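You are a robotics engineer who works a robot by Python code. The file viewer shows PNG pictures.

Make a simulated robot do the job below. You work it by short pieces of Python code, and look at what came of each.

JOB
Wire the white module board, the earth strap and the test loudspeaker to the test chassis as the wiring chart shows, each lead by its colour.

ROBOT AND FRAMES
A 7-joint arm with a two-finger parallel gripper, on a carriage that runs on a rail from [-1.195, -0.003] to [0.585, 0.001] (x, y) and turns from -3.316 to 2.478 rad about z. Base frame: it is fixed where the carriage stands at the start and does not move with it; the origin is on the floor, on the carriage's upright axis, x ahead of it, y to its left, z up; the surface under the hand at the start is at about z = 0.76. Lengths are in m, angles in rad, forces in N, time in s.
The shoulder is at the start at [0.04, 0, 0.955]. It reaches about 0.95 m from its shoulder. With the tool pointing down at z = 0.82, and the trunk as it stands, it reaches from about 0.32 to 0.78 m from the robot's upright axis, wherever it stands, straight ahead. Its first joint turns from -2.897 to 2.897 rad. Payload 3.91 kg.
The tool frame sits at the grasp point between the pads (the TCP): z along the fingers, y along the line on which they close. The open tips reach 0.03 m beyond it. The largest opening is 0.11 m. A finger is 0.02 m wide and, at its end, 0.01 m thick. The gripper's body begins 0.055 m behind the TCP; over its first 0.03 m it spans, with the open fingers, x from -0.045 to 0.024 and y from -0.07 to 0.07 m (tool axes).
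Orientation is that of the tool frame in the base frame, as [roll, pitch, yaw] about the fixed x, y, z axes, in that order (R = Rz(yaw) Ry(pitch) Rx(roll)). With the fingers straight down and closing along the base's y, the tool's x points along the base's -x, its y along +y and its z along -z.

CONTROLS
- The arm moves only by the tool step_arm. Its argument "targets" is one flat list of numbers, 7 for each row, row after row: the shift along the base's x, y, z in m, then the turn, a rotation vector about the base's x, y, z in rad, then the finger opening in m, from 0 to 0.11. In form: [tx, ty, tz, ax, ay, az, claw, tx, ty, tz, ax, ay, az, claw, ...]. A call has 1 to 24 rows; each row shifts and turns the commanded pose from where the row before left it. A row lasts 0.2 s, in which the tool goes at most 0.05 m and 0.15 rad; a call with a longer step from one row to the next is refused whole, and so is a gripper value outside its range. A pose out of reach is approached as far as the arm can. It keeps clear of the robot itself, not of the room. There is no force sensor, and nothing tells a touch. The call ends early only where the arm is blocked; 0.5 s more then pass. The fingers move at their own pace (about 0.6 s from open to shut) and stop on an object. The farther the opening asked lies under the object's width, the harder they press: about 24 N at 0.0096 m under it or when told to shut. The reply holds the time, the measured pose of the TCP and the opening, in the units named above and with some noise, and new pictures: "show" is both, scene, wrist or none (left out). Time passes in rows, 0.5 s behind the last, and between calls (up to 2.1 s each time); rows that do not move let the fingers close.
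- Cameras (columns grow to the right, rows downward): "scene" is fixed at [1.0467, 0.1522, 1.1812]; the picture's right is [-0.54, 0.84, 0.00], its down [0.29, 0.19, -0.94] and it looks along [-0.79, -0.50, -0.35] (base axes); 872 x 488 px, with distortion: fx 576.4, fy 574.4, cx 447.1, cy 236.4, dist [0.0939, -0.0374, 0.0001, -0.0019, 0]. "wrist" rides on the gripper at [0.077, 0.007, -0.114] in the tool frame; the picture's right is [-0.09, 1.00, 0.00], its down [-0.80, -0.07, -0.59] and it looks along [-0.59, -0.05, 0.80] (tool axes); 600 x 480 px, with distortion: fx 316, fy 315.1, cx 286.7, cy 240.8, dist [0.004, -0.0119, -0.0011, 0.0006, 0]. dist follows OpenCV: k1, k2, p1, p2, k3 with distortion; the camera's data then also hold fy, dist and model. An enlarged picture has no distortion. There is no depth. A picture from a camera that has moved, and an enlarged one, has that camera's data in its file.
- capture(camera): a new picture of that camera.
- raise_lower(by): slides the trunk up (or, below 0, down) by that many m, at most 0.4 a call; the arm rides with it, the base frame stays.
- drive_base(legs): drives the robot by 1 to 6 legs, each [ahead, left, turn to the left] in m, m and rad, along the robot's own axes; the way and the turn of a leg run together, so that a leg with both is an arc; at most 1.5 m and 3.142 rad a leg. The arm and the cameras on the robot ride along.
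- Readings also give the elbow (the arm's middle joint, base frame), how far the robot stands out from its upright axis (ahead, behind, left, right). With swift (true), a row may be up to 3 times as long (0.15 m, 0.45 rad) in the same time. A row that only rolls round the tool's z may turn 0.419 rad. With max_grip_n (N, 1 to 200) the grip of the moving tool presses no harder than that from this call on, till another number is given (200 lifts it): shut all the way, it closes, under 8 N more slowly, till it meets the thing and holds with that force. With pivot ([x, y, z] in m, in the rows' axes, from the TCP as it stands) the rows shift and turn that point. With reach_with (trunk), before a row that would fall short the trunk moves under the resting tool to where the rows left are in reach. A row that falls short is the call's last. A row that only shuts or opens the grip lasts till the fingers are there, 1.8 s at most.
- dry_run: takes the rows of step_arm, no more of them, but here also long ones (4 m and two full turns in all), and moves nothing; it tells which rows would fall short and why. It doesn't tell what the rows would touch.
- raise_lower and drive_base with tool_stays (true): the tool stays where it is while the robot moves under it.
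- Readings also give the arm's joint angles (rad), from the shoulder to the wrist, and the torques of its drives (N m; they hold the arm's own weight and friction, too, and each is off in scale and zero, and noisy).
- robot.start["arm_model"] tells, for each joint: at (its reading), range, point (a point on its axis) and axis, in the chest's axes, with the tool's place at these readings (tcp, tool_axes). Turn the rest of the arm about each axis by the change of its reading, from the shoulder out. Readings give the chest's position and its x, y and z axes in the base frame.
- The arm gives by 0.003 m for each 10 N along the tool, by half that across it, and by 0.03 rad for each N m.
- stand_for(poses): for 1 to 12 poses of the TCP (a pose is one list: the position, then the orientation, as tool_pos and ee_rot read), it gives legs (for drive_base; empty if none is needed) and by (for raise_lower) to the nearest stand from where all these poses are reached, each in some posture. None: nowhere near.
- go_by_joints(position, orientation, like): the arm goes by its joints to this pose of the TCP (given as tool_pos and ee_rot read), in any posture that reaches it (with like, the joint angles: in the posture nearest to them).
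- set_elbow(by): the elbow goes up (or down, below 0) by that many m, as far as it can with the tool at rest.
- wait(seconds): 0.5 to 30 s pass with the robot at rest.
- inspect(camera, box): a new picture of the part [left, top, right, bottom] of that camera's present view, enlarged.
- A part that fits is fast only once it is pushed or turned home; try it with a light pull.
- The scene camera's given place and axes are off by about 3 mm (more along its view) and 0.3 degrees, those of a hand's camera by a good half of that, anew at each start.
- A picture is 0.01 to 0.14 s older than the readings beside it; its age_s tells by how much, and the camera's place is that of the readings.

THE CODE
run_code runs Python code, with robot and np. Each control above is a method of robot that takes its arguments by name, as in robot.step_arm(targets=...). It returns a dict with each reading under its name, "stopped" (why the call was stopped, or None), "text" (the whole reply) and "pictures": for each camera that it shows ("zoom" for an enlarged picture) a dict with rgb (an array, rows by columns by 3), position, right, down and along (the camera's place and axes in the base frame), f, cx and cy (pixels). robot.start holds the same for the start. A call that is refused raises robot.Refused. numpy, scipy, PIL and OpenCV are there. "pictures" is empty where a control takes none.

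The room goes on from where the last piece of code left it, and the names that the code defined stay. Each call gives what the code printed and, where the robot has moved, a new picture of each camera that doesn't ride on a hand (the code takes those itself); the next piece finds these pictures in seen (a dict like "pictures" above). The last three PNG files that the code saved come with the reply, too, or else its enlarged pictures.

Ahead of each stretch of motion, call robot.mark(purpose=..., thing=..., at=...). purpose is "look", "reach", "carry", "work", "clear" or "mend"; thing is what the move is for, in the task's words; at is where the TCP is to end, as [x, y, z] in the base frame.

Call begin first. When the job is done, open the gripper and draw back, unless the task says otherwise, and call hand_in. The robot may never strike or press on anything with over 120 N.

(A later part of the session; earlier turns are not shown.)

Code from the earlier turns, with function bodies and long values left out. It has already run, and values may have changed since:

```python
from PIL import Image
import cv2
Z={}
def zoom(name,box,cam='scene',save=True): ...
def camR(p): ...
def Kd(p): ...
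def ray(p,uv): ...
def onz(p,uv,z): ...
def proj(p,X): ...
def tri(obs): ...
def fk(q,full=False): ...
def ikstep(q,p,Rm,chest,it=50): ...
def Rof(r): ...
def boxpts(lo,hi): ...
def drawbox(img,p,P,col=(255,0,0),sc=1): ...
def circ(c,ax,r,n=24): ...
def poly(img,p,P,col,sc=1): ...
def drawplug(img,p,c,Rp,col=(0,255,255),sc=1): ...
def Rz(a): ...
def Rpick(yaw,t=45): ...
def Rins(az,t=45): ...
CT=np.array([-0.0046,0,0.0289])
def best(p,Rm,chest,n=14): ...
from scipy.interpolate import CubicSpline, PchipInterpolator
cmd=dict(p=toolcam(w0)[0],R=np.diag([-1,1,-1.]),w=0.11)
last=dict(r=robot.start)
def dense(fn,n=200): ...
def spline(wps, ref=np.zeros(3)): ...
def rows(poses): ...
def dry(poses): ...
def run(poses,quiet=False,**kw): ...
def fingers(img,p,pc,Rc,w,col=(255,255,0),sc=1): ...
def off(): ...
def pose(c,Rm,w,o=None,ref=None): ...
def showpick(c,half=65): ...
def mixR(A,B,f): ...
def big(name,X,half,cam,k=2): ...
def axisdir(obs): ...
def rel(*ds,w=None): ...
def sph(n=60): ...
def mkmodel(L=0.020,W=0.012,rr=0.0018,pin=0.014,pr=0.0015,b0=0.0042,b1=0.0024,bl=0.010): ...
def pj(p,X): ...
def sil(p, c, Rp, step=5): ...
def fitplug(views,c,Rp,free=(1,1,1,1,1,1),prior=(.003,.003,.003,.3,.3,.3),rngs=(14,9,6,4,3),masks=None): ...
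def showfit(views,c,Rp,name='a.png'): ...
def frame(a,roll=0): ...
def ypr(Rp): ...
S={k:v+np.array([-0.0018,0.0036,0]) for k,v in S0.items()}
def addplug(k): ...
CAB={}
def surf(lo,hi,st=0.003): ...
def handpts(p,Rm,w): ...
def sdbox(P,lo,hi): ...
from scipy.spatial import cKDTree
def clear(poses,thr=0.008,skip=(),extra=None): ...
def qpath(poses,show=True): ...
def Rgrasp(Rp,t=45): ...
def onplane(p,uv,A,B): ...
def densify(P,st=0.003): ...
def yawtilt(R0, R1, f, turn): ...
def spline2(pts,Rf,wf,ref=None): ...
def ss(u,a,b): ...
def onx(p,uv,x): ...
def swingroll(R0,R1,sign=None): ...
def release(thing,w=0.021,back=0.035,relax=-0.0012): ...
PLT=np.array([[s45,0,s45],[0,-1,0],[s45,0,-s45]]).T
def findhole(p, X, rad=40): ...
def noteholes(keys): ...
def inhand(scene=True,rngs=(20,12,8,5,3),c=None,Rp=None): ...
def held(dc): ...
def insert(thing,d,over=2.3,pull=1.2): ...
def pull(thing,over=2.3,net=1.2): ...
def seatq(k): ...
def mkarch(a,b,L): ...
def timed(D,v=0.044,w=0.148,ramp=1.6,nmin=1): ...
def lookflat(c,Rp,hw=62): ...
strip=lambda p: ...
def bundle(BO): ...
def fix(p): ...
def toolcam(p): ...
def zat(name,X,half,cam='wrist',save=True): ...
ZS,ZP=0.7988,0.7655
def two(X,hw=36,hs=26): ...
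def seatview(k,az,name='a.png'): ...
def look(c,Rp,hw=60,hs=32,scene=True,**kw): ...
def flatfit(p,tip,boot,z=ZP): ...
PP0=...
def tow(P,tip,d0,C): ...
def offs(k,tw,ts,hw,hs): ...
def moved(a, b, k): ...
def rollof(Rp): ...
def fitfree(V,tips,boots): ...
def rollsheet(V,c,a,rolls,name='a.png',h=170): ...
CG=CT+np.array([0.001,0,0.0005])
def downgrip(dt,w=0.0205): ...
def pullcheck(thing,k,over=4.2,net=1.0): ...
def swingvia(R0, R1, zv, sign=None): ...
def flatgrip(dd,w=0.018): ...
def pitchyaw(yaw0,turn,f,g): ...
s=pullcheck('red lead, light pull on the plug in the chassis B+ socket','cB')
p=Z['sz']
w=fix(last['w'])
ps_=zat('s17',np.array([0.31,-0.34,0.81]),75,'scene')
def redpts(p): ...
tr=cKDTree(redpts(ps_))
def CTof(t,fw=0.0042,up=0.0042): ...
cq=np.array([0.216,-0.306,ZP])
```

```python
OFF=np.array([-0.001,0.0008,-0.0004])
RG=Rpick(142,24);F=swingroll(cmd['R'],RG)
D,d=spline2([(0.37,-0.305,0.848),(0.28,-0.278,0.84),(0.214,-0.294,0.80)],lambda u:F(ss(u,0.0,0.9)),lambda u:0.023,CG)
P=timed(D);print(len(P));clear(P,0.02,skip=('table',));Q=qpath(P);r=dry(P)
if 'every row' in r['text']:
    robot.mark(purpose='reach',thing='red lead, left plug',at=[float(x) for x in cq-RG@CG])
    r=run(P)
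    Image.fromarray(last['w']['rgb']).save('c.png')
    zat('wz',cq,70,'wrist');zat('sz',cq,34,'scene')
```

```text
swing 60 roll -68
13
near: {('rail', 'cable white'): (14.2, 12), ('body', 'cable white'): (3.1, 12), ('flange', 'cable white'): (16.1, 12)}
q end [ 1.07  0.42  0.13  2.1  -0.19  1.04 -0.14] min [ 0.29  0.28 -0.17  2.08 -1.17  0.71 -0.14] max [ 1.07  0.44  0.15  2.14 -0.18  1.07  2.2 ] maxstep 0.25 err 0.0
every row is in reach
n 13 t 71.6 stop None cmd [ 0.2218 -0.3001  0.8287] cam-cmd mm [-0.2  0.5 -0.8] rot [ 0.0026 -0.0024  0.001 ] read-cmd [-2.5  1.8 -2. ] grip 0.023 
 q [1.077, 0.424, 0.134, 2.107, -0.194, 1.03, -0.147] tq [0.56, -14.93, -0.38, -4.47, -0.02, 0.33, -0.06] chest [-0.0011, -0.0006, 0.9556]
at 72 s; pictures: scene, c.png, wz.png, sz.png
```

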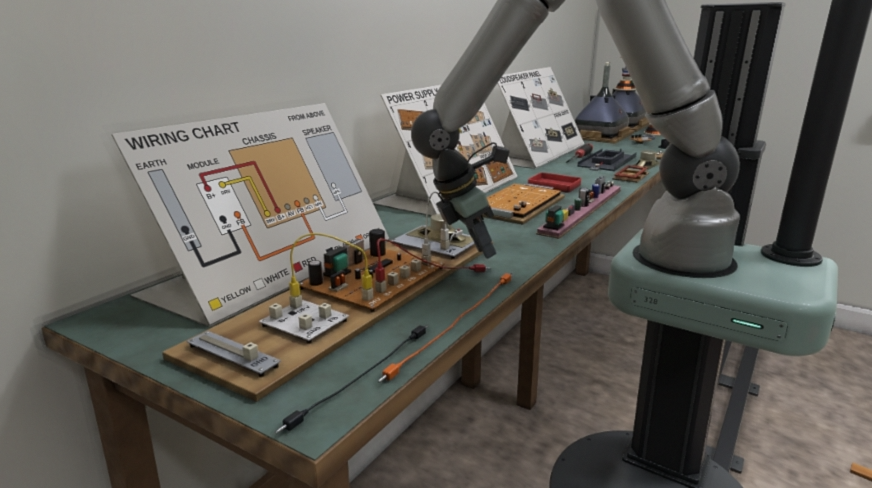

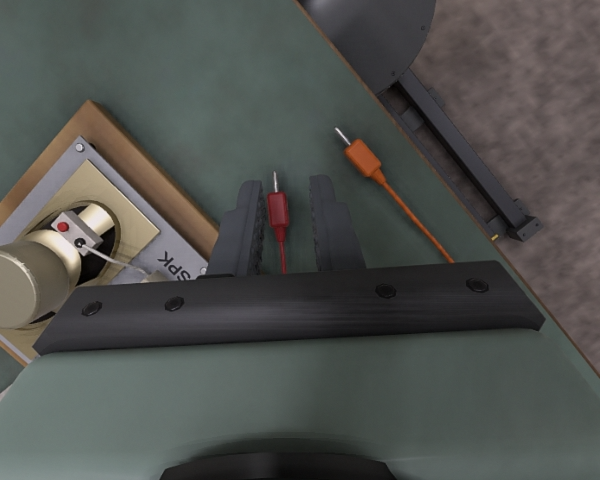

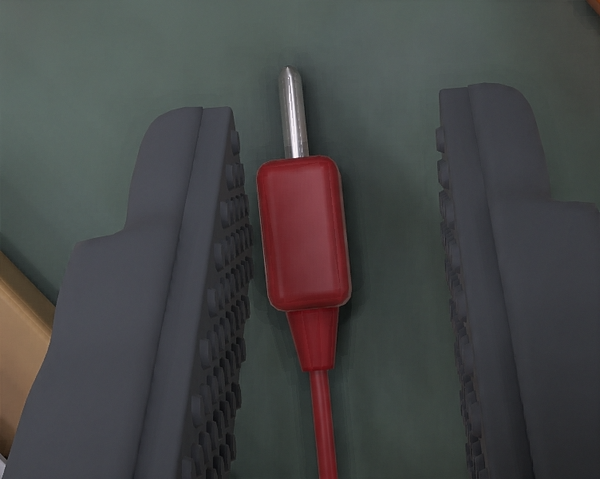

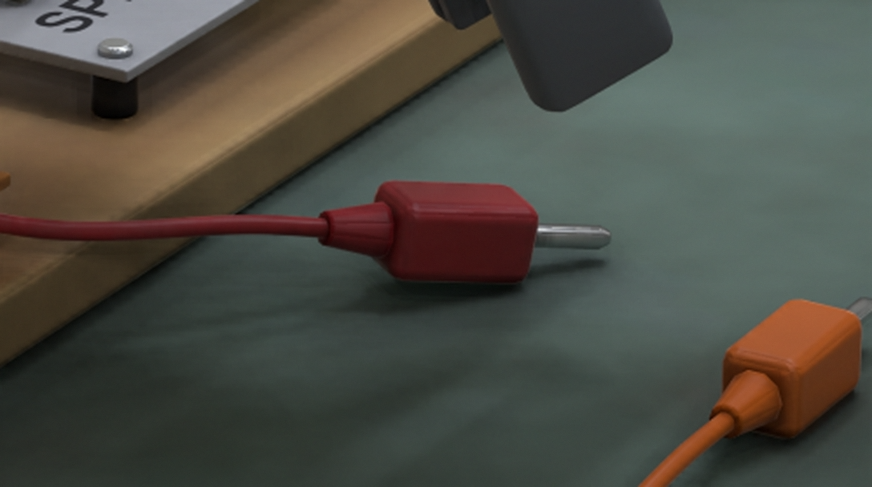

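```python
V=[Z['wz'],Z['sz']]
c2,R2=fitfree(V,[(288,68),(609,237)],[(319,367),(326,229)])
yw,pt,_=ypr(R2)
for t in (15,20,24,28):
    for hd in (yw-8,yw,yw+8):
        print(t,hd,end=' ');clear([pose(c2,Rgrasp(frame(Rz(np.radians(hd-yw))@R2[:,0]),t+pt),0.019,ref=CTof(t+pt))],0.01)
zat('s18',np.array([0.25,-0.37,0.86]),60,'scene')
```

```text
(array([ 0.196 , -0.2903,  0.7631]), [0.21, 0.21]) (array([ 0.2313, -0.316 ,  0.7713]), [0.24, 0.24]) 0.04442807696714592
[ 0.2152 -0.3047  0.7674] [143.8  11.1 -73.7] 16.3 0.55
[ 0.2153 -0.3045  0.7675] [143.1  10.9  -6.4] -6.4 0.83
[ 0.2151 -0.3047  0.7674] [143.8  11.1  16.6] 16.6 0.55
[ 0.2152 -0.3047  0.7674] [143.8  11.1  16.6] 16.6 0.53
15 135.8 near: {('body', 'cable white'): (5.0, 0), ('flange', 'cable white'): (8.6, 0), ('f+', 'table'): (4.6, 0), ('f-', 'table'): (4.6, 0)}
15 143.8 near: {('body', 'cable white'): (9.6, 0), ('f+', 'table'): (4.6, 0), ('f-', 'table'): (4.6, 0)}
15 151.8 near: {('f+', 'table'): (4.6, 0), ('f-', 'table'): (4.6, 0)}
20 135.8 near: {('body', 'cable white'): (5.3, 0), ('box', 'cable white'): (8.2, 0), ('flange', 'cable white'): (2.2, 0), ('f+', 'table'): (4.6, 0), ('f-', 'table'): (4.6, 0)}
20 143.8 near: {('body', 'cable white'): (9.8, 0), ('flange', 'cable white'): (3.7, 0), ('f+', 'table'): (4.6, 0), ('f-', 'table'): (4.6, 0)}
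20 151.8 near: {('f+', 'table'): (4.6, 0), ('f-', 'table'): (4.6, 0)}
24 135.8 near: {('body', 'cable white'): (5.0, 0), ('box', 'cable white'): (2.5, 0), ('flange', 'cable white'): (0.7, 0), ('f+', 'table'): (4.6, 0), ('f-', 'table'): (4.6, 0)}
24 143.8 near: {('body', 'cable white'): (9.6, 0), ('box', 'cable white'): (7.8, 0), ('flange', 'cable white'): (-0.4, 0), ('f+', 'table'): (4.6, 0), ('f-', 'table'): (4.6, 0)}
24 151.8 near: {('body', 'cable white'): (5.7, 0), ('flange', 'cable white'): (6.8, 0), ('f+', 'table'): (4.6, 0), ('f-', 'table'): (4.6, 0)}
28 135.8 near: {('body', 'cable white'): (4.7, 0), ('box', 'plug cSPK'): (5.4, 0), ('box', 'cable white'): (-0.7, 0), ('flange', 'cable white'): (0.9, 0), ('f+', 'table'): (4.6, 0), ('f-', 'table'): (4.6, 0)}
28 143.8 near: {('body', 'cable white'): (4.9, 0), ('box', 'plug cSPK'): (5.7, 0), ('box', 'cable white'): (5.8, 0), ('flange', 'cable white'): (0.2, 0), ('f+', 'table'): (4.6, 0), ('f-', 'table'): (4.6, 0)}
28 151.8 near: {('body', 'cable white'): (1.1, 0), ('flange', 'cable white'): (6.3, 0), ('f+', 'table'): (4.6, 0), ('f-', 'table'): (4.6, 0)}
at 72 s; pictures: a.png, s18.png
```

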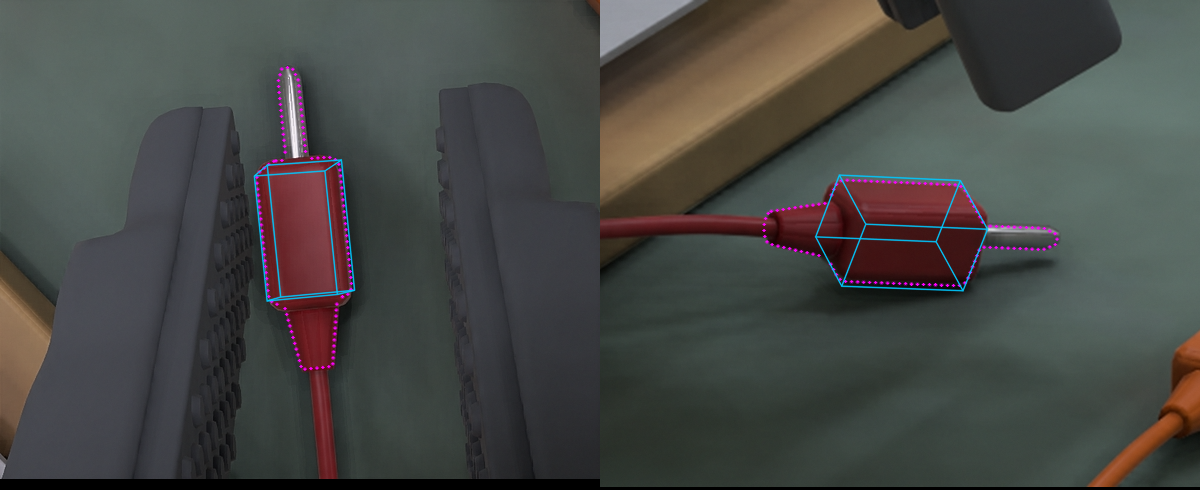

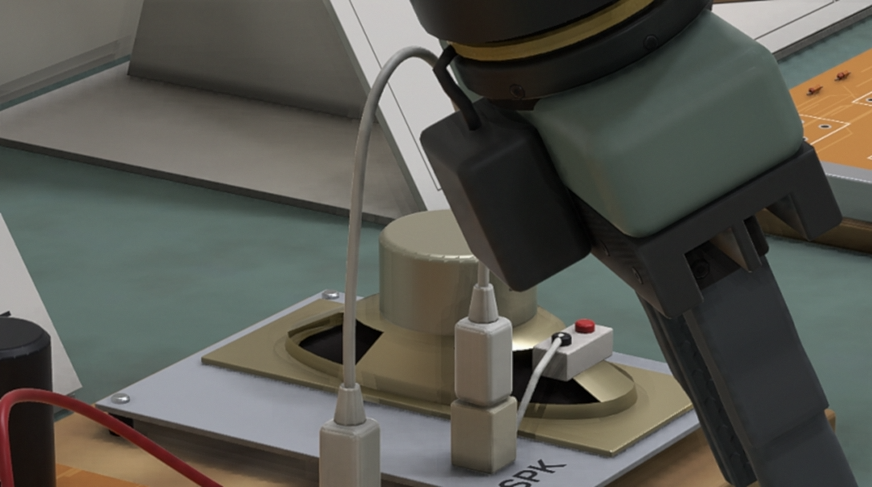

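```python
def PLTof(t):
    t=np.radians(t);return np.array([[np.cos(t),0,np.sin(t)],[0,-1,0],[np.sin(t),0,-np.cos(t)]]).T
PLT45,CT45=PLT.copy(),CT.copy()
PLT=PLTof(35);CT=CTof(35,0.0065,0.005)
OFF=off();RG=Rpick(150.5,24)
R0=cmd['R']
D,d=spline2([c2+[0,0,0.014],c2],lambda u:mixR(R0,RG,ss(u,0,0.6)),lambda u:0.023-0.002*u,CT)
P=timed(D,v=0.014);clear(P,0.01);print(len(P))
r=run(P)
c3,R3=look(c2,frame(R2[:,0],-3),rngs=(20,12,8,5,3),prior=(.003,.003,.003,.03,.03,.05))
```

```text
near: {('body', 'cable white'): (-0.9, 1), ('flange', 'cable white'): (4.6, 3), ('f+', 'table'): (4.2, 3), ('f-', 'table'): (4.2, 3)}
4
n 4 t 72.9 stop None cmd [ 0.2244 -0.3104  0.796 ] cam-cmd mm [ 0.6 -0.5 -1.3] rot [ 0.0067 -0.0003 -0.0002] read-cmd [-1.6 -0.1 -1.3] grip 0.0208 
 q [1.056, 0.508, 0.133, 2.093, -0.276, 0.958, -0.206] tq [0.17, -15.21, 0.11, -4.42, 0.03, 0.28, -0.03] chest [-0.0012, -0.0006, 0.9556]
plug [ 0.2153 -0.3051  0.7673] [143.1  11.3  -5.6] err 0.58 in tool mm [0.9 0.  0. ] rel ypr [-7.1  0.6 -3.9]
at 73 s; pictures: scene, a.png
```

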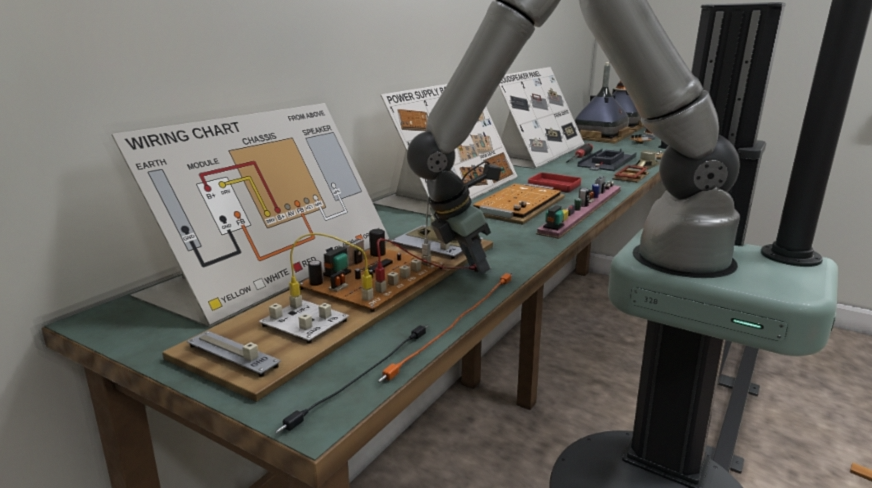

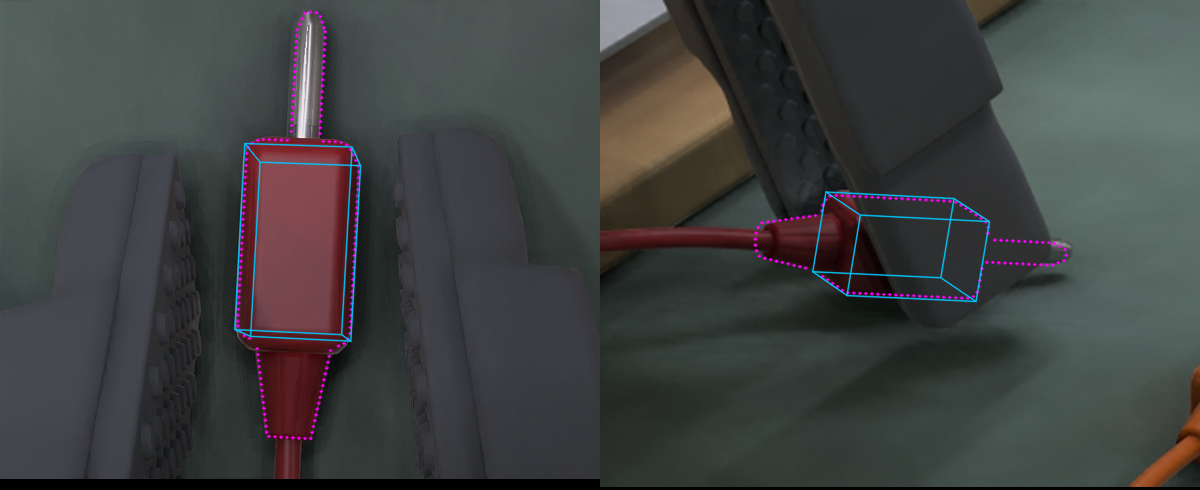

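```python
r=run([(cmd['p'].copy(),cmd['R'],0.0)])
c,Rp=inhand()
zoom('s19',[370,170,520,254])
```

```text
n 1 t 73.4 stop None cmd [ 0.2244 -0.3104  0.796 ] cam-cmd mm [ 0.6 -0.5 -1.3] rot [ 0.0066 -0.0003 -0.    ] read-cmd [-1.5 -0.2 -1.4] grip 0.0112 
 q [1.054, 0.508, 0.133, 2.093, -0.276, 0.958, -0.206] tq [0.64, -15.18, 0.18, -4.38, 0.07, 0.34, -0.13] chest [-0.0012, -0.0006, 0.9556]
plug [ 0.2142 -0.3051  0.7674] [150.6  11.7  -1.2] err 0.65 in tool mm [ 1.8 -0.5  0.3] rel ypr [ 0.1  0.8 -0.9]
at 73 s; pictures: scene, a.png, s19.png
```

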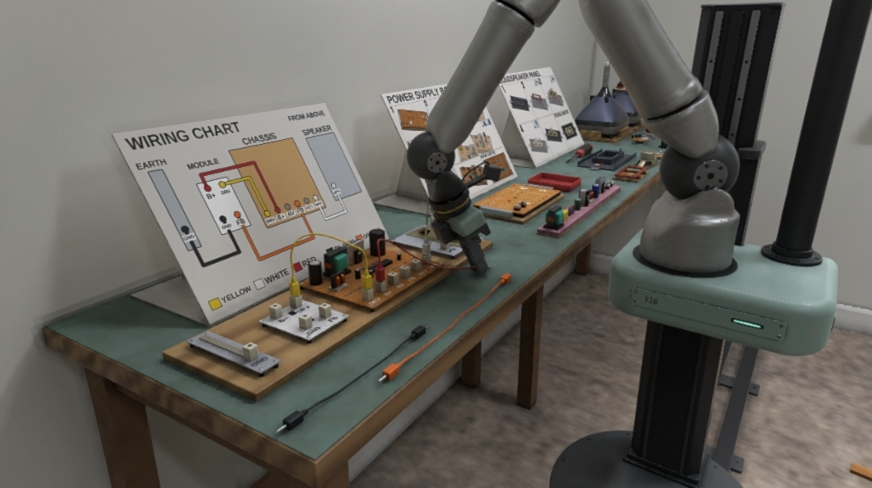

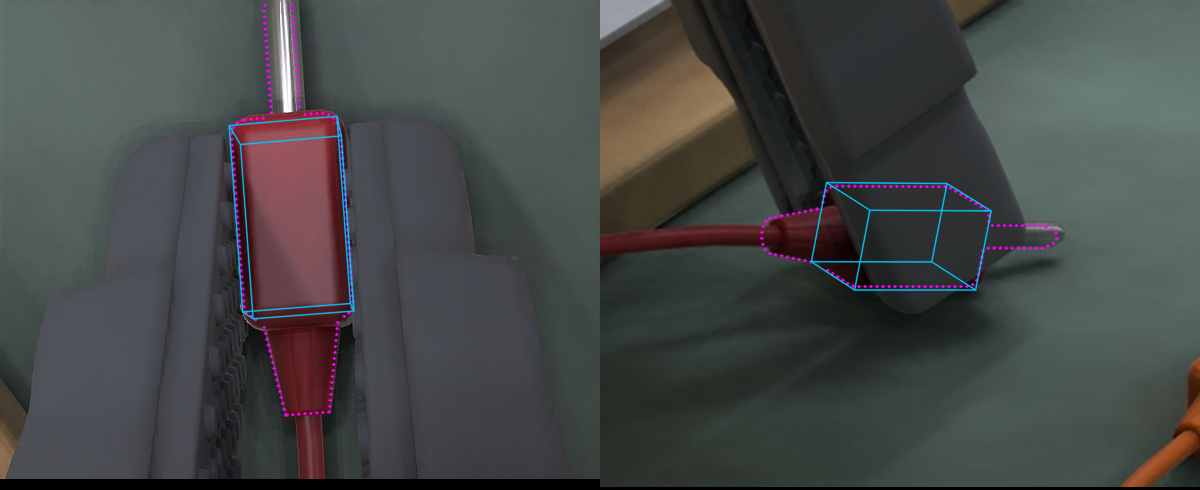

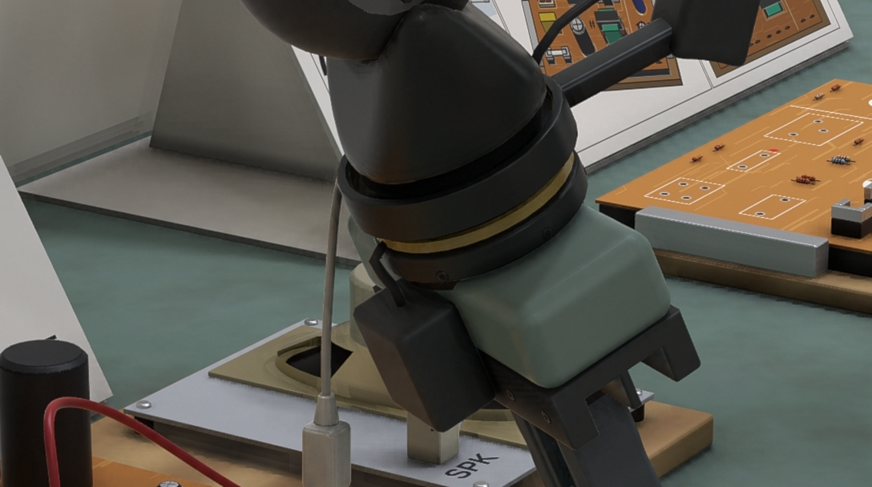

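```python
TR=35.7;PLT=PLTof(TR);CH,PP=held((1.5,-0.3,0.4));OFF=np.array([-0.0015,0.0005,-0.0005])
def toolR(hd,tilt): return Rpick(hd,tilt)   # tilt<0: fingers point back, as for plugging in
print(np.abs(toolR(72,-(90-TR))-Rins(-108,TR)).max())
RI=Rins(-108,TR);tg=S['mB']+[0,0,0.0297]
pts=[(0.224,-0.288,0.79),(0.30,-0.272,0.828),(0.41,-0.268,0.848),(0.51,-0.32,0.852),(0.547,-0.40,0.846),tg]
_,d=spline2(pts,lambda u:RI,lambda u:0,CH);print(d)
ft=PchipInterpolator(d,[24,18,0,-26,-47,-(90-TR),-(90-TR)]);fh=PchipInterpolator(d,[150.5,148,120,88,74,72,72])
D,d=spline2(pts,lambda u:toolR(float(fh(u)),float(ft(u))),lambda u:0,CH)
P=timed(D,v=0.036);print(len(P));clear(P,0.02,extra=PP,skip=('table','red'));Q=qpath(P);print(Q[::2].round(2));r=dry(P)
```

```text
2.220446049250313e-16
[0.     0.0619 0.2416 0.4741 0.7084 0.8921 1.    ]
19
near: {('body', 'cable white'): (4.5, 0), ('flange', 'cable white'): (13.4, 0), ('f-', 'plug mDRV'): (16.1, 18), ('plug', 'mB'): (5.4, 18)}
q end [ 0.3   0.93 -0.23  1.31 -0.94  1.02  2.02] min [ 0.16  0.2  -0.23  1.31 -0.94  0.56 -0.2 ] max [ 1.06  0.93  0.18  2.24 -0.05  1.07  2.13] maxstep 0.33 err 0.0
[[ 1.05  0.46  0.14  2.12 -0.26  0.94 -0.2   0.  ]
 [ 1.05  0.31  0.18  2.2  -0.12  0.83 -0.09  0.  ]
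 [ 0.99  0.24  0.17  2.22 -0.05  0.73  0.17  0.  ]
 [ 0.85  0.2   0.13  2.24 -0.13  0.61  0.59  0.  ]
 [ 0.6   0.21  0.04  2.22 -0.43  0.56  1.21  0.  ]
 [ 0.33  0.32 -0.06  2.11 -0.73  0.68  1.81  0.  ]
 [ 0.19  0.52 -0.13  1.87 -0.86  0.9   2.09  0.  ]
 [ 0.17  0.72 -0.19  1.6  -0.91  1.04  2.13  0.  ]
 [ 0.24  0.86 -0.22  1.4  -0.94  1.06  2.06  0.  ]
 [ 0.3   0.93 -0.23  1.31 -0.94  1.02  2.02  0.  ]]
every row is in reach
at 73 s; pictures: scene
```

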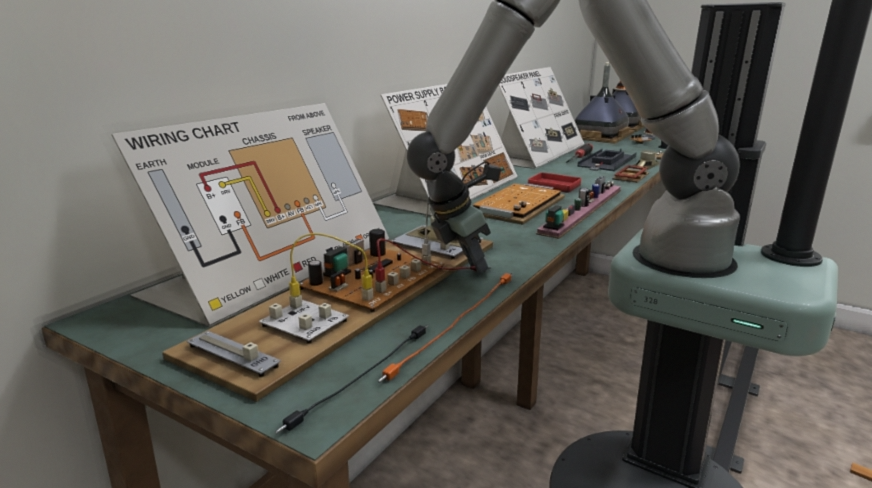

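```python
robot.mark(purpose='carry',thing='red lead, left plug to the module B+ socket',at=[float(x) for x in S['mB']+[0,0,0.01]-RI@CH])
r=run(P)
two(S['mB']+[0,0,0.008],40,30)
Image.fromarray(last['w']['rgb']).save('c.png')
```

```text
n 19 t 77.7 stop None cmd [ 0.56   -0.426   0.8463] cam-cmd mm [-0.3  0.  -0.1] rot [ 0.0013 -0.0015 -0.0008] read-cmd [-0.5  0.  -1.4] grip 0.0111 
 q [0.298, 0.923, -0.234, 1.325, -0.932, 1.018, 2.018] tq [0.52, -23.23, -2.69, -6.28, -0.64, 0.16, -0.09] chest [-0.0008, 0.0007, 0.9532]
at 78 s; pictures: scene, a.png, b.png, c.png
```

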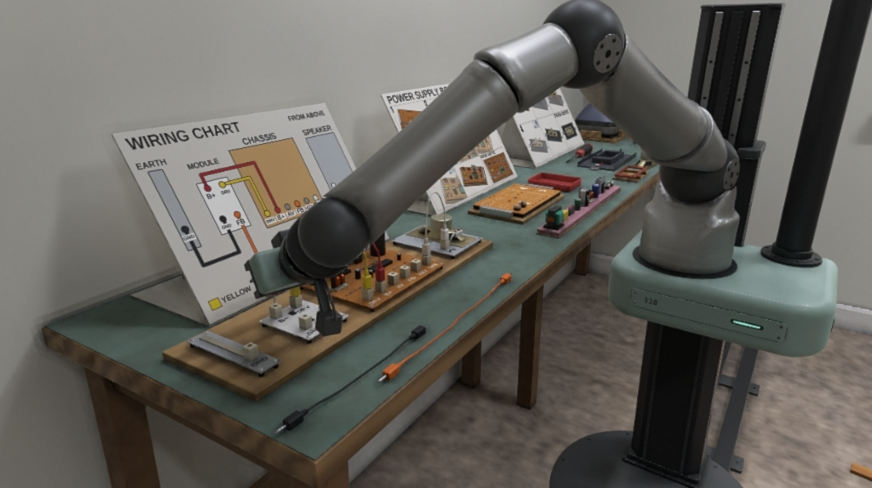

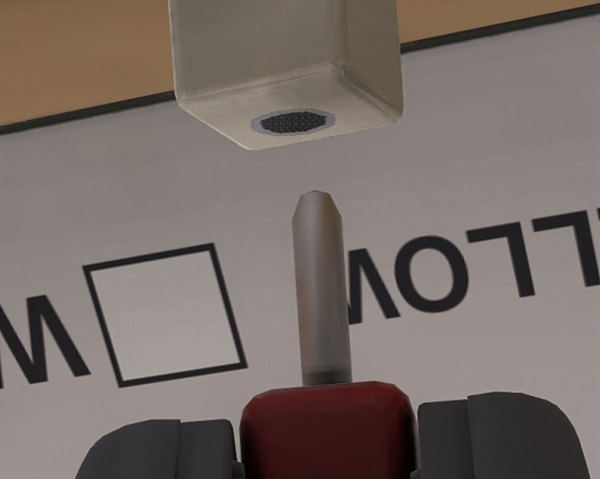

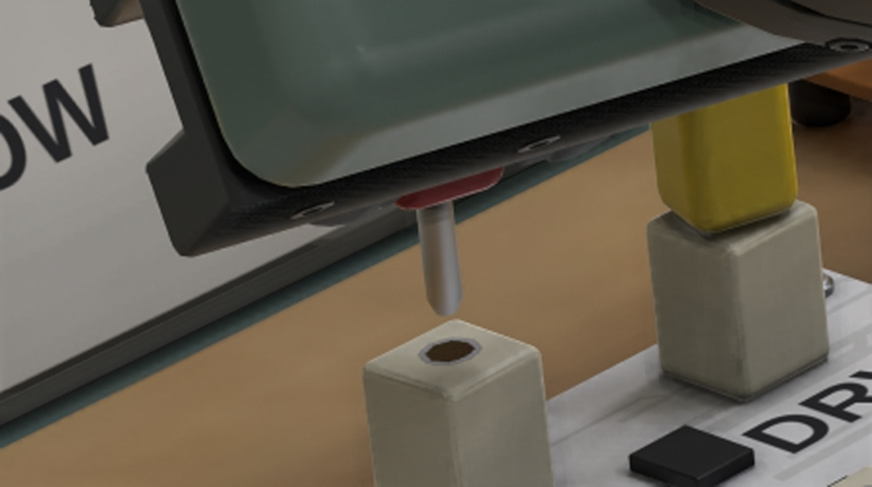

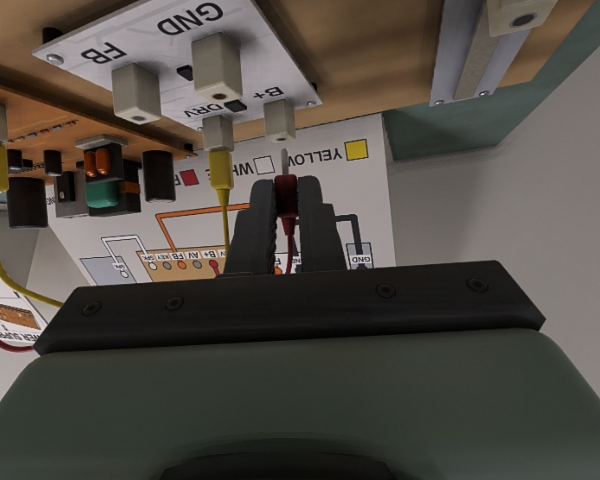

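```python
def closeup(aw,as_):
    a,b=Z['wz'],Z['sz']
    A=cv2.resize(a['rgb'][aw[1]:aw[1]+280,aw[0]:aw[0]+170],None,fx=3,fy=3,interpolation=cv2.INTER_CUBIC);B=cv2.resize(b['rgb'][as_[1]:as_[1]+210,as_[0]:as_[0]+120],None,fx=4,fy=4,interpolation=cv2.INTER_CUBIC)
    Image.fromarray(np.hstack([A,B])).save('c.png')
    return (lambda x,y:((x+.5)/3-.5+aw[0],(y+.5)/3-.5+aw[1])),(lambda x,y:((x-510+.5)/4-.5+as_[0],(y+.5)/4-.5+as_[1]))
fw,fs=closeup((220,100),(385,180))
d=offs('mB',(315,194),(446,312.5),(293.5,123),(449.5,351.5))
print('axis',axisdir([(Z['wz'],(317,222),(326.5,380)),(Z['sz'],(444,296),(435.5,210))]))
```

```text
H (array([ 0.5512, -0.4485,  0.799 ]), [0.01, 0.01]) T (array([ 0.5534, -0.4456,  0.805 ]), [0.04, 0.04]) 
 tip-hole mm [2.27 2.87 6.05] tip in tool [0.0214 0.     0.0408]
axis [-0.008   0.0086  0.9999]
at 78 s; pictures: c.png
```

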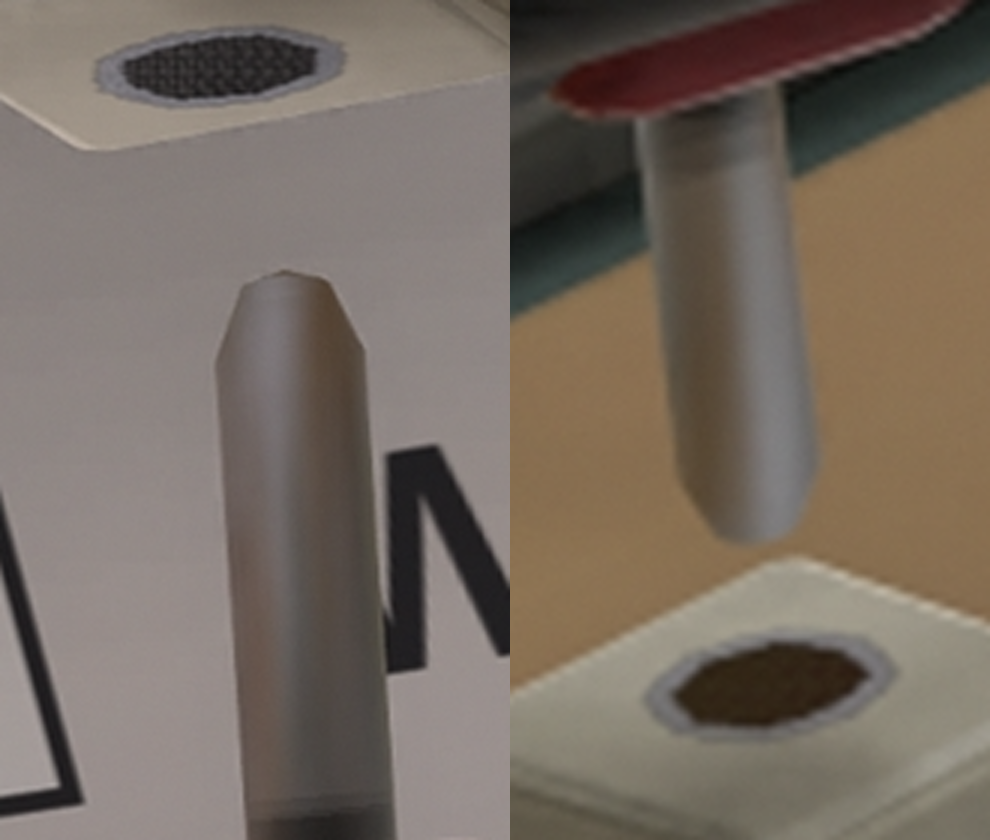

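```python
d=offs('mB',fw(286,283),fs(757,530),fw(221,68),fs(771,685))
r=run(rel((-0.7*d[0],-0.7*d[1],-2.2),(-0.3*d[0],-0.3*d[1],-(d[2]-2.0-2.2))))
two(S['mB']+[0,0,0.008],40,30)
fw,fs=closeup((220,100),(385,180))
```

```text
H (array([ 0.5511, -0.4485,  0.799 ]), [0.04, 0.04]) T (array([ 0.5534, -0.4455,  0.8051]), [0.06, 0.06]) 
 tip-hole mm [2.32 2.94 6.09] tip in tool [0.0214 0.     0.0408]
n 2 t 78.3 stop None cmd [ 0.5577 -0.429   0.8422] cam-cmd mm [ 0.   0.9 -0.1] rot [-0.     -0.0008 -0.0025] read-cmd [-1.1  0.7 -0.6] grip 0.0111 
 q [0.302, 0.929, -0.237, 1.326, -0.934, 1.009, 2.021] tq [0.53, -23.2, -2.49, -6.24, -0.5, 0.31, -0.15] chest [-0.0008, 0.0006, 0.9532]
at 78 s; pictures: scene, a.png, b.png, c.png
```

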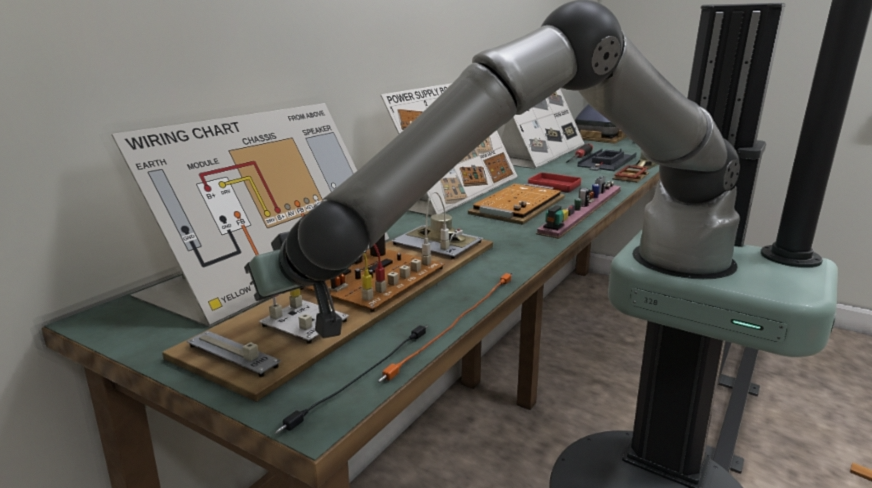

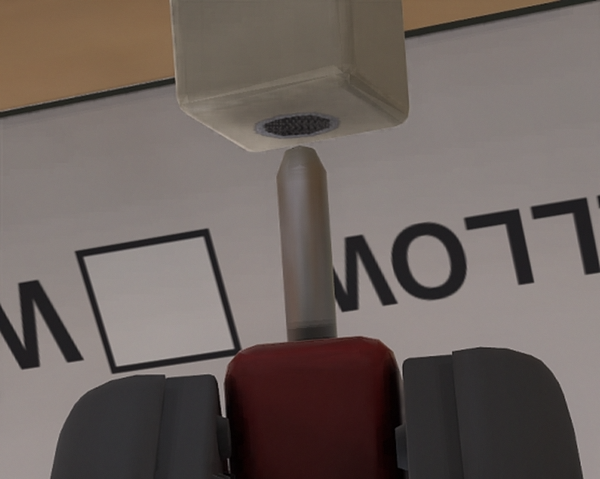

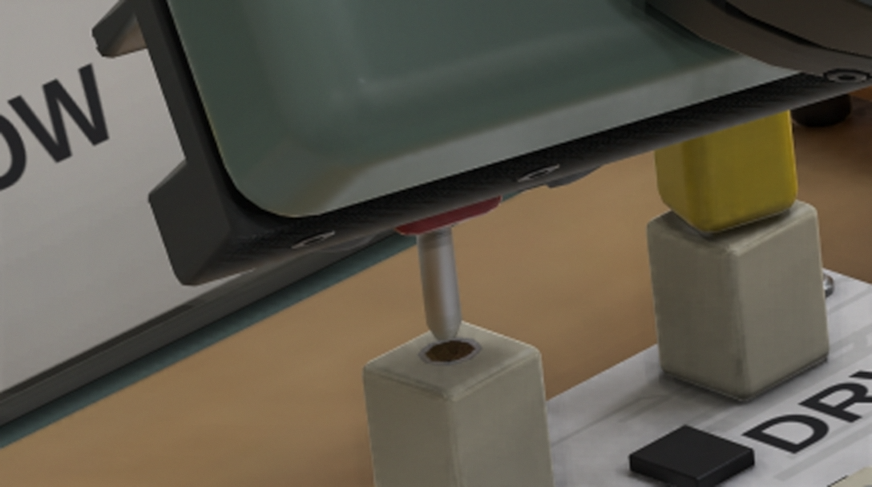

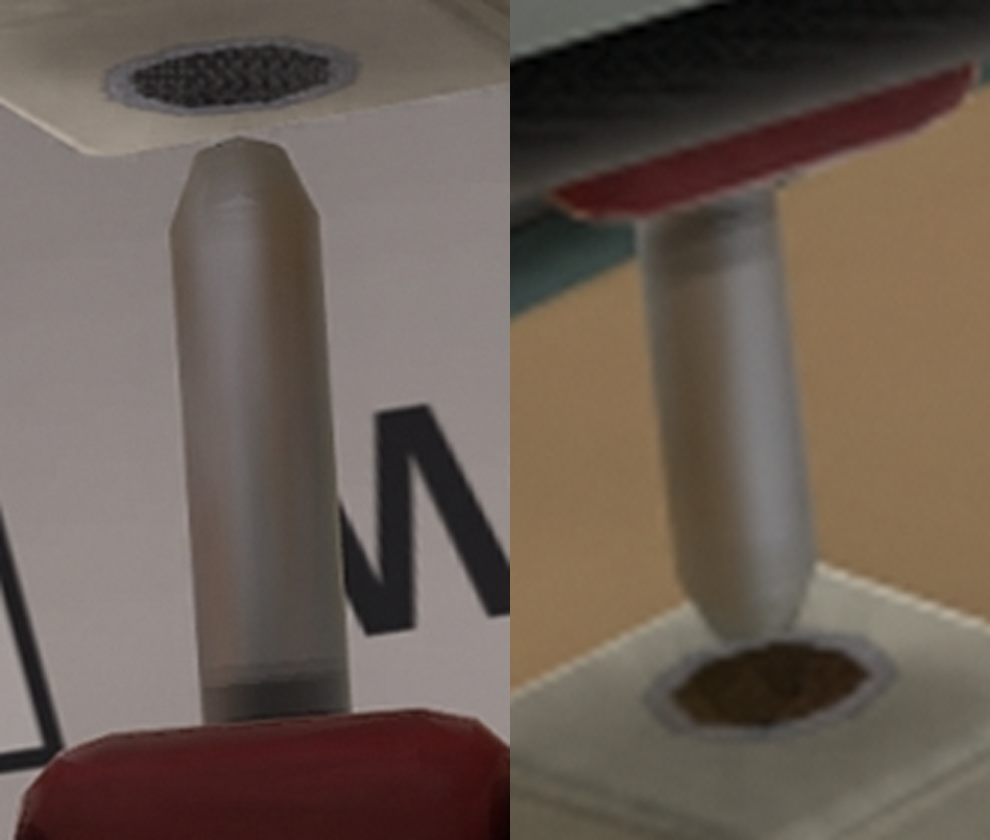

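```python
d=offs('mB',fw(240,150),fs(752,634),fw(232,76),fs(771,685))
assert np.abs(d[:2]).max()<1.2
r=insert('red lead, press plug into the module B+ socket',d,over=5.0)
g1=zat('wz',S['mB']+[0,0,0.008],45)
```

```text
H (array([ 0.551 , -0.4485,  0.799 ]), [0.03, 0.03]) T (array([ 0.551 , -0.4489,  0.8005]), [0.18, 0.18]) 
 tip-hole mm [ 0.01 -0.38  1.47] tip in tool [0.0211 0.0001 0.0421]
n 7 t 79.9 stop None cmd [ 0.5577 -0.4286  0.8218] cam-cmd mm [0.3 0.8 4.3] rot [-0.0092 -0.0005 -0.001 ] read-cmd [-0.5  0.9  5. ] grip 0.0111 
 q [0.293, 0.956, -0.248, 1.328, -0.942, 0.995, 2.054] tq [0.54, -16.98, -1.16, -4.01, 0.64, -0.39, -0.02] chest [-0.0012, 0.0011, 0.9533]
at 80 s; pictures: scene, wz.png
```

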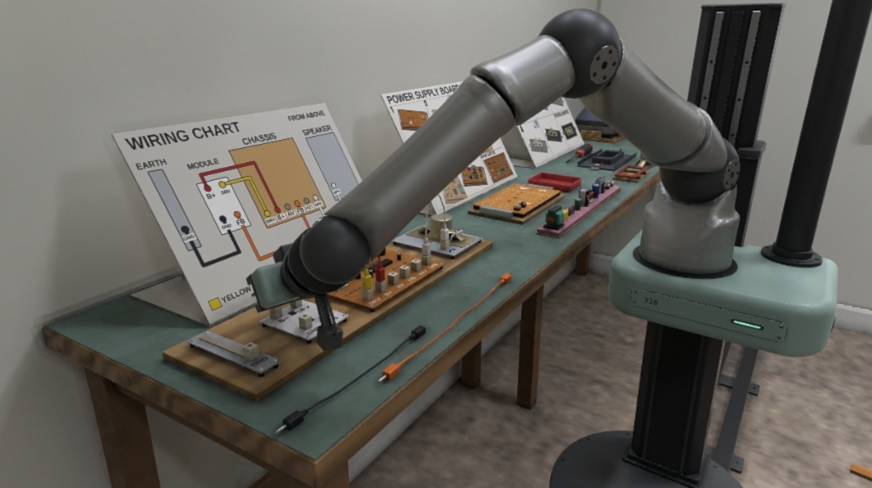

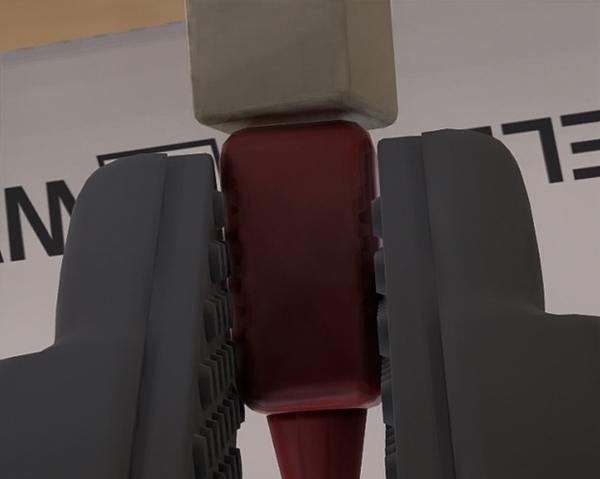

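```python
s=pullcheck('red lead, light pull on the plug in the module B+ socket','mB',4.8,1.0)
addplug('mB');CAB['red']=mkarch('cB','mB',0.245)
if abs(s)<0.4:
    r=release('red lead, left plug',w=0.021,relax=-0.001)
    Image.fromarray(last['w']['rgb']).save('c.png')
PLT,CT=PLT45.copy(),CT45.copy();OFF=np.array([-0.001,0.0008,-0.0004])
cK,RK=PP0['K+'];print(cK,ypr(RK))
RG=Rpick(-2.2);F=swingvia(cmd['R'],RG,(0.3,-0.3,-1))
D,d=spline2([(0.58,-0.36,0.852),(0.66,-0.29,0.83),cK+[0,0,0.022]],lambda u:F(ss(u,0.05,0.95)),lambda u:0.022,CG)
P=timed(D);print(len(P));clear(P,0.02,skip=('table',));Q=qpath(P+[pose(cK,RG,0.022,ref=CG)]);r=dry(P+[pose(cK,RG,0.022,ref=CG)]);print(Q.round(2)[::2])
```

```text
n 2 t 80.5 stop None cmd [ 0.5577 -0.4286  0.8276] cam-cmd mm [-0.2  0.8 -1.4] rot [-0.0001 -0.0013 -0.0007] read-cmd [-0.6  0.7 -0.6] grip 0.0111 
 q [0.295, 0.951, -0.246, 1.332, -0.935, 0.99, 2.046] tq [1.93, -24.28, -3.52, -5.05, -0.56, 0.63, -0.12] chest [-0.0006, 0.0007, 0.953]
socket shift in the hand picture, mm 0.05 0.0 match 0.97
n 4 t 81.8 stop None cmd [ 0.5665 -0.4015  0.847 ] cam-cmd mm [ 0.3  0.6 -0.5] rot [ 0.0012 -0.003   0.0008] read-cmd [-1.9 -0.3  0.7] grip 0.0209 
 q [0.269, 0.909, -0.215, 1.346, -0.935, 1.047, 2.047] tq [0.78, -22.61, -2.49, -6.03, -0.45, 0.32, -0.09] chest [-0.0008, 0.0007, 0.9533]
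[ 0.6864 -0.2729  0.7655] [-2.2  0.   0. ]
roll 88
17
near: {}
q end [ 0.91  0.89  0.57  1.66  0.16 -0.    2.35] min [ 0.25  0.64 -0.21  1.35 -0.93 -0.    2.05] max [0.92 0.9  0.58 1.68 0.17 1.07 2.38] maxstep 0.12 err 0.0
every row is in reach
[[ 0.25  0.9  -0.21  1.35 -0.93  1.07  2.05  0.  ]
 [ 0.29  0.78 -0.14  1.42 -0.81  0.96  2.12  0.  ]
 [ 0.37  0.7  -0.06  1.47 -0.67  0.84  2.17  0.  ]
 [ 0.45  0.65  0.02  1.51 -0.51  0.72  2.21  0.  ]
 [ 0.54  0.64  0.1   1.54 -0.34  0.61  2.26  0.  ]
 [ 0.62  0.64  0.19  1.57 -0.17  0.5   2.31  0.  ]
 [ 0.71  0.67  0.29  1.6  -0.01  0.36  2.36  0.  ]
 [ 0.84  0.74  0.46  1.65  0.13  0.17  2.37  0.  ]
 [ 0.9   0.84  0.57  1.66  0.17  0.03  2.36  0.  ]]
at 82 s; pictures: scene, b.png, c.png
```

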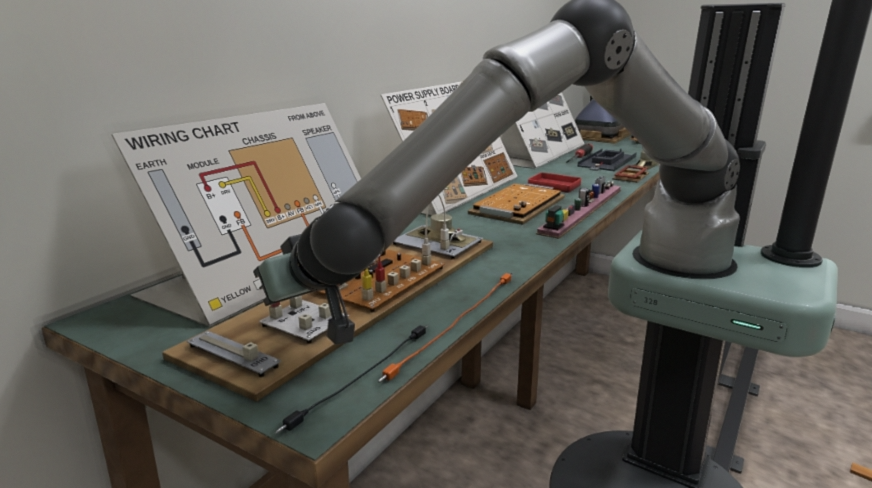

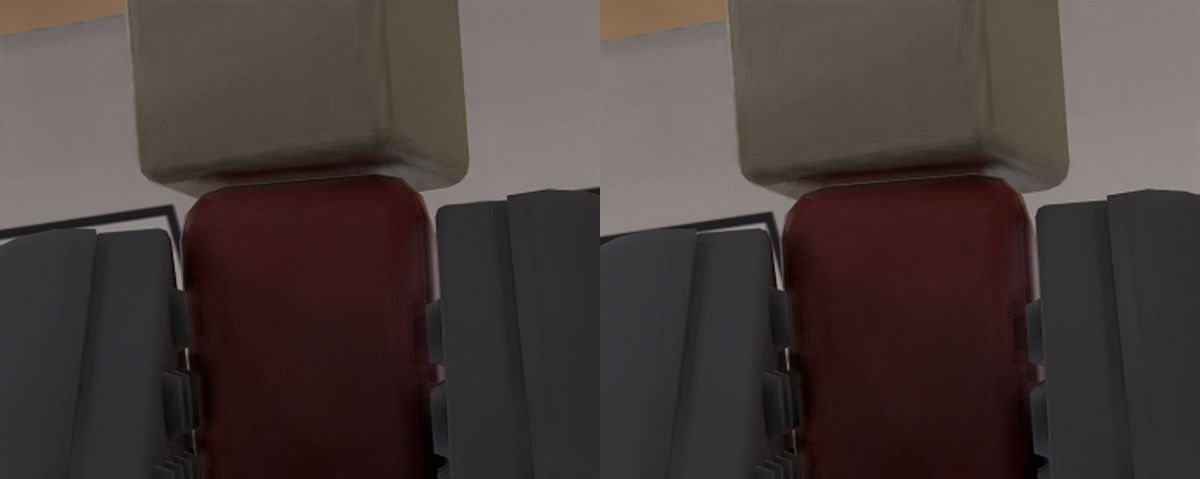

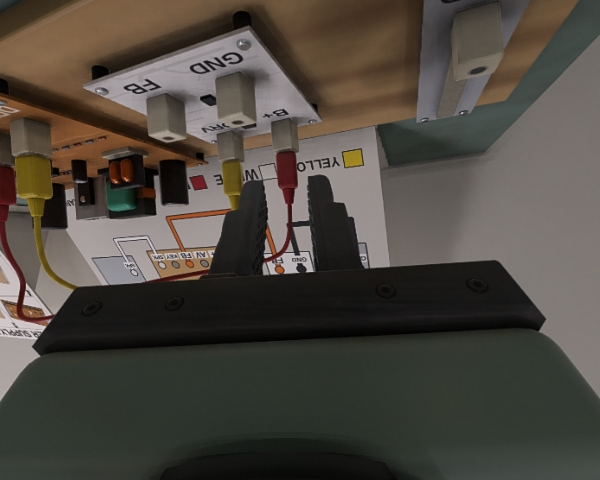

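```python
zoom('wred',[130,140,370,332],'wrist',False)
robot.mark(purpose='reach',thing='black lead, right plug',at=[float(x) for x in cK-RG@CG])
r=run(P)
cK,RK=lookflat(cK,RK)
zat('sz',cK+[0,0,0.012],50,'scene',save=False)
p=Z['sz'];pc,Rc=toolcam(last['w']);img=cv2.resize(p['rgb'],None,fx=1.3,fy=1.3,interpolation=cv2.INTER_CUBIC)
drawplug(img,p,cK,RK,(0,255,255),1.3);fingers(img,p,pc,Rc,0.022,sc=1.3);Image.fromarray(img).save('b.png')
zat('s16',np.array([0.47,-0.41,0.84]),120,'scene')
```

```text
n 17 t 85.6 stop None cmd [ 0.6692 -0.273   0.8112] cam-cmd mm [-1.9  1.1 -1.2] rot [-0.0036  0.0016  0.0004] read-cmd [-1.4  1.2 -0.9] grip 0.0225 
 q [0.906, 0.845, 0.571, 1.676, 0.183, 0.023, 2.344] tq [0.73, -20.91, 4.1, -5.26, 0.14, -0.49, -0.05] chest [0.0001, 0.0007, 0.9544]
plug [ 0.6853 -0.2747  0.7655] [-2. -0.  0.] err 0.83 minus CT mm [  0.9  -2.1 -20.9]
at 86 s; pictures: scene, a.png, b.png, s16.png
```

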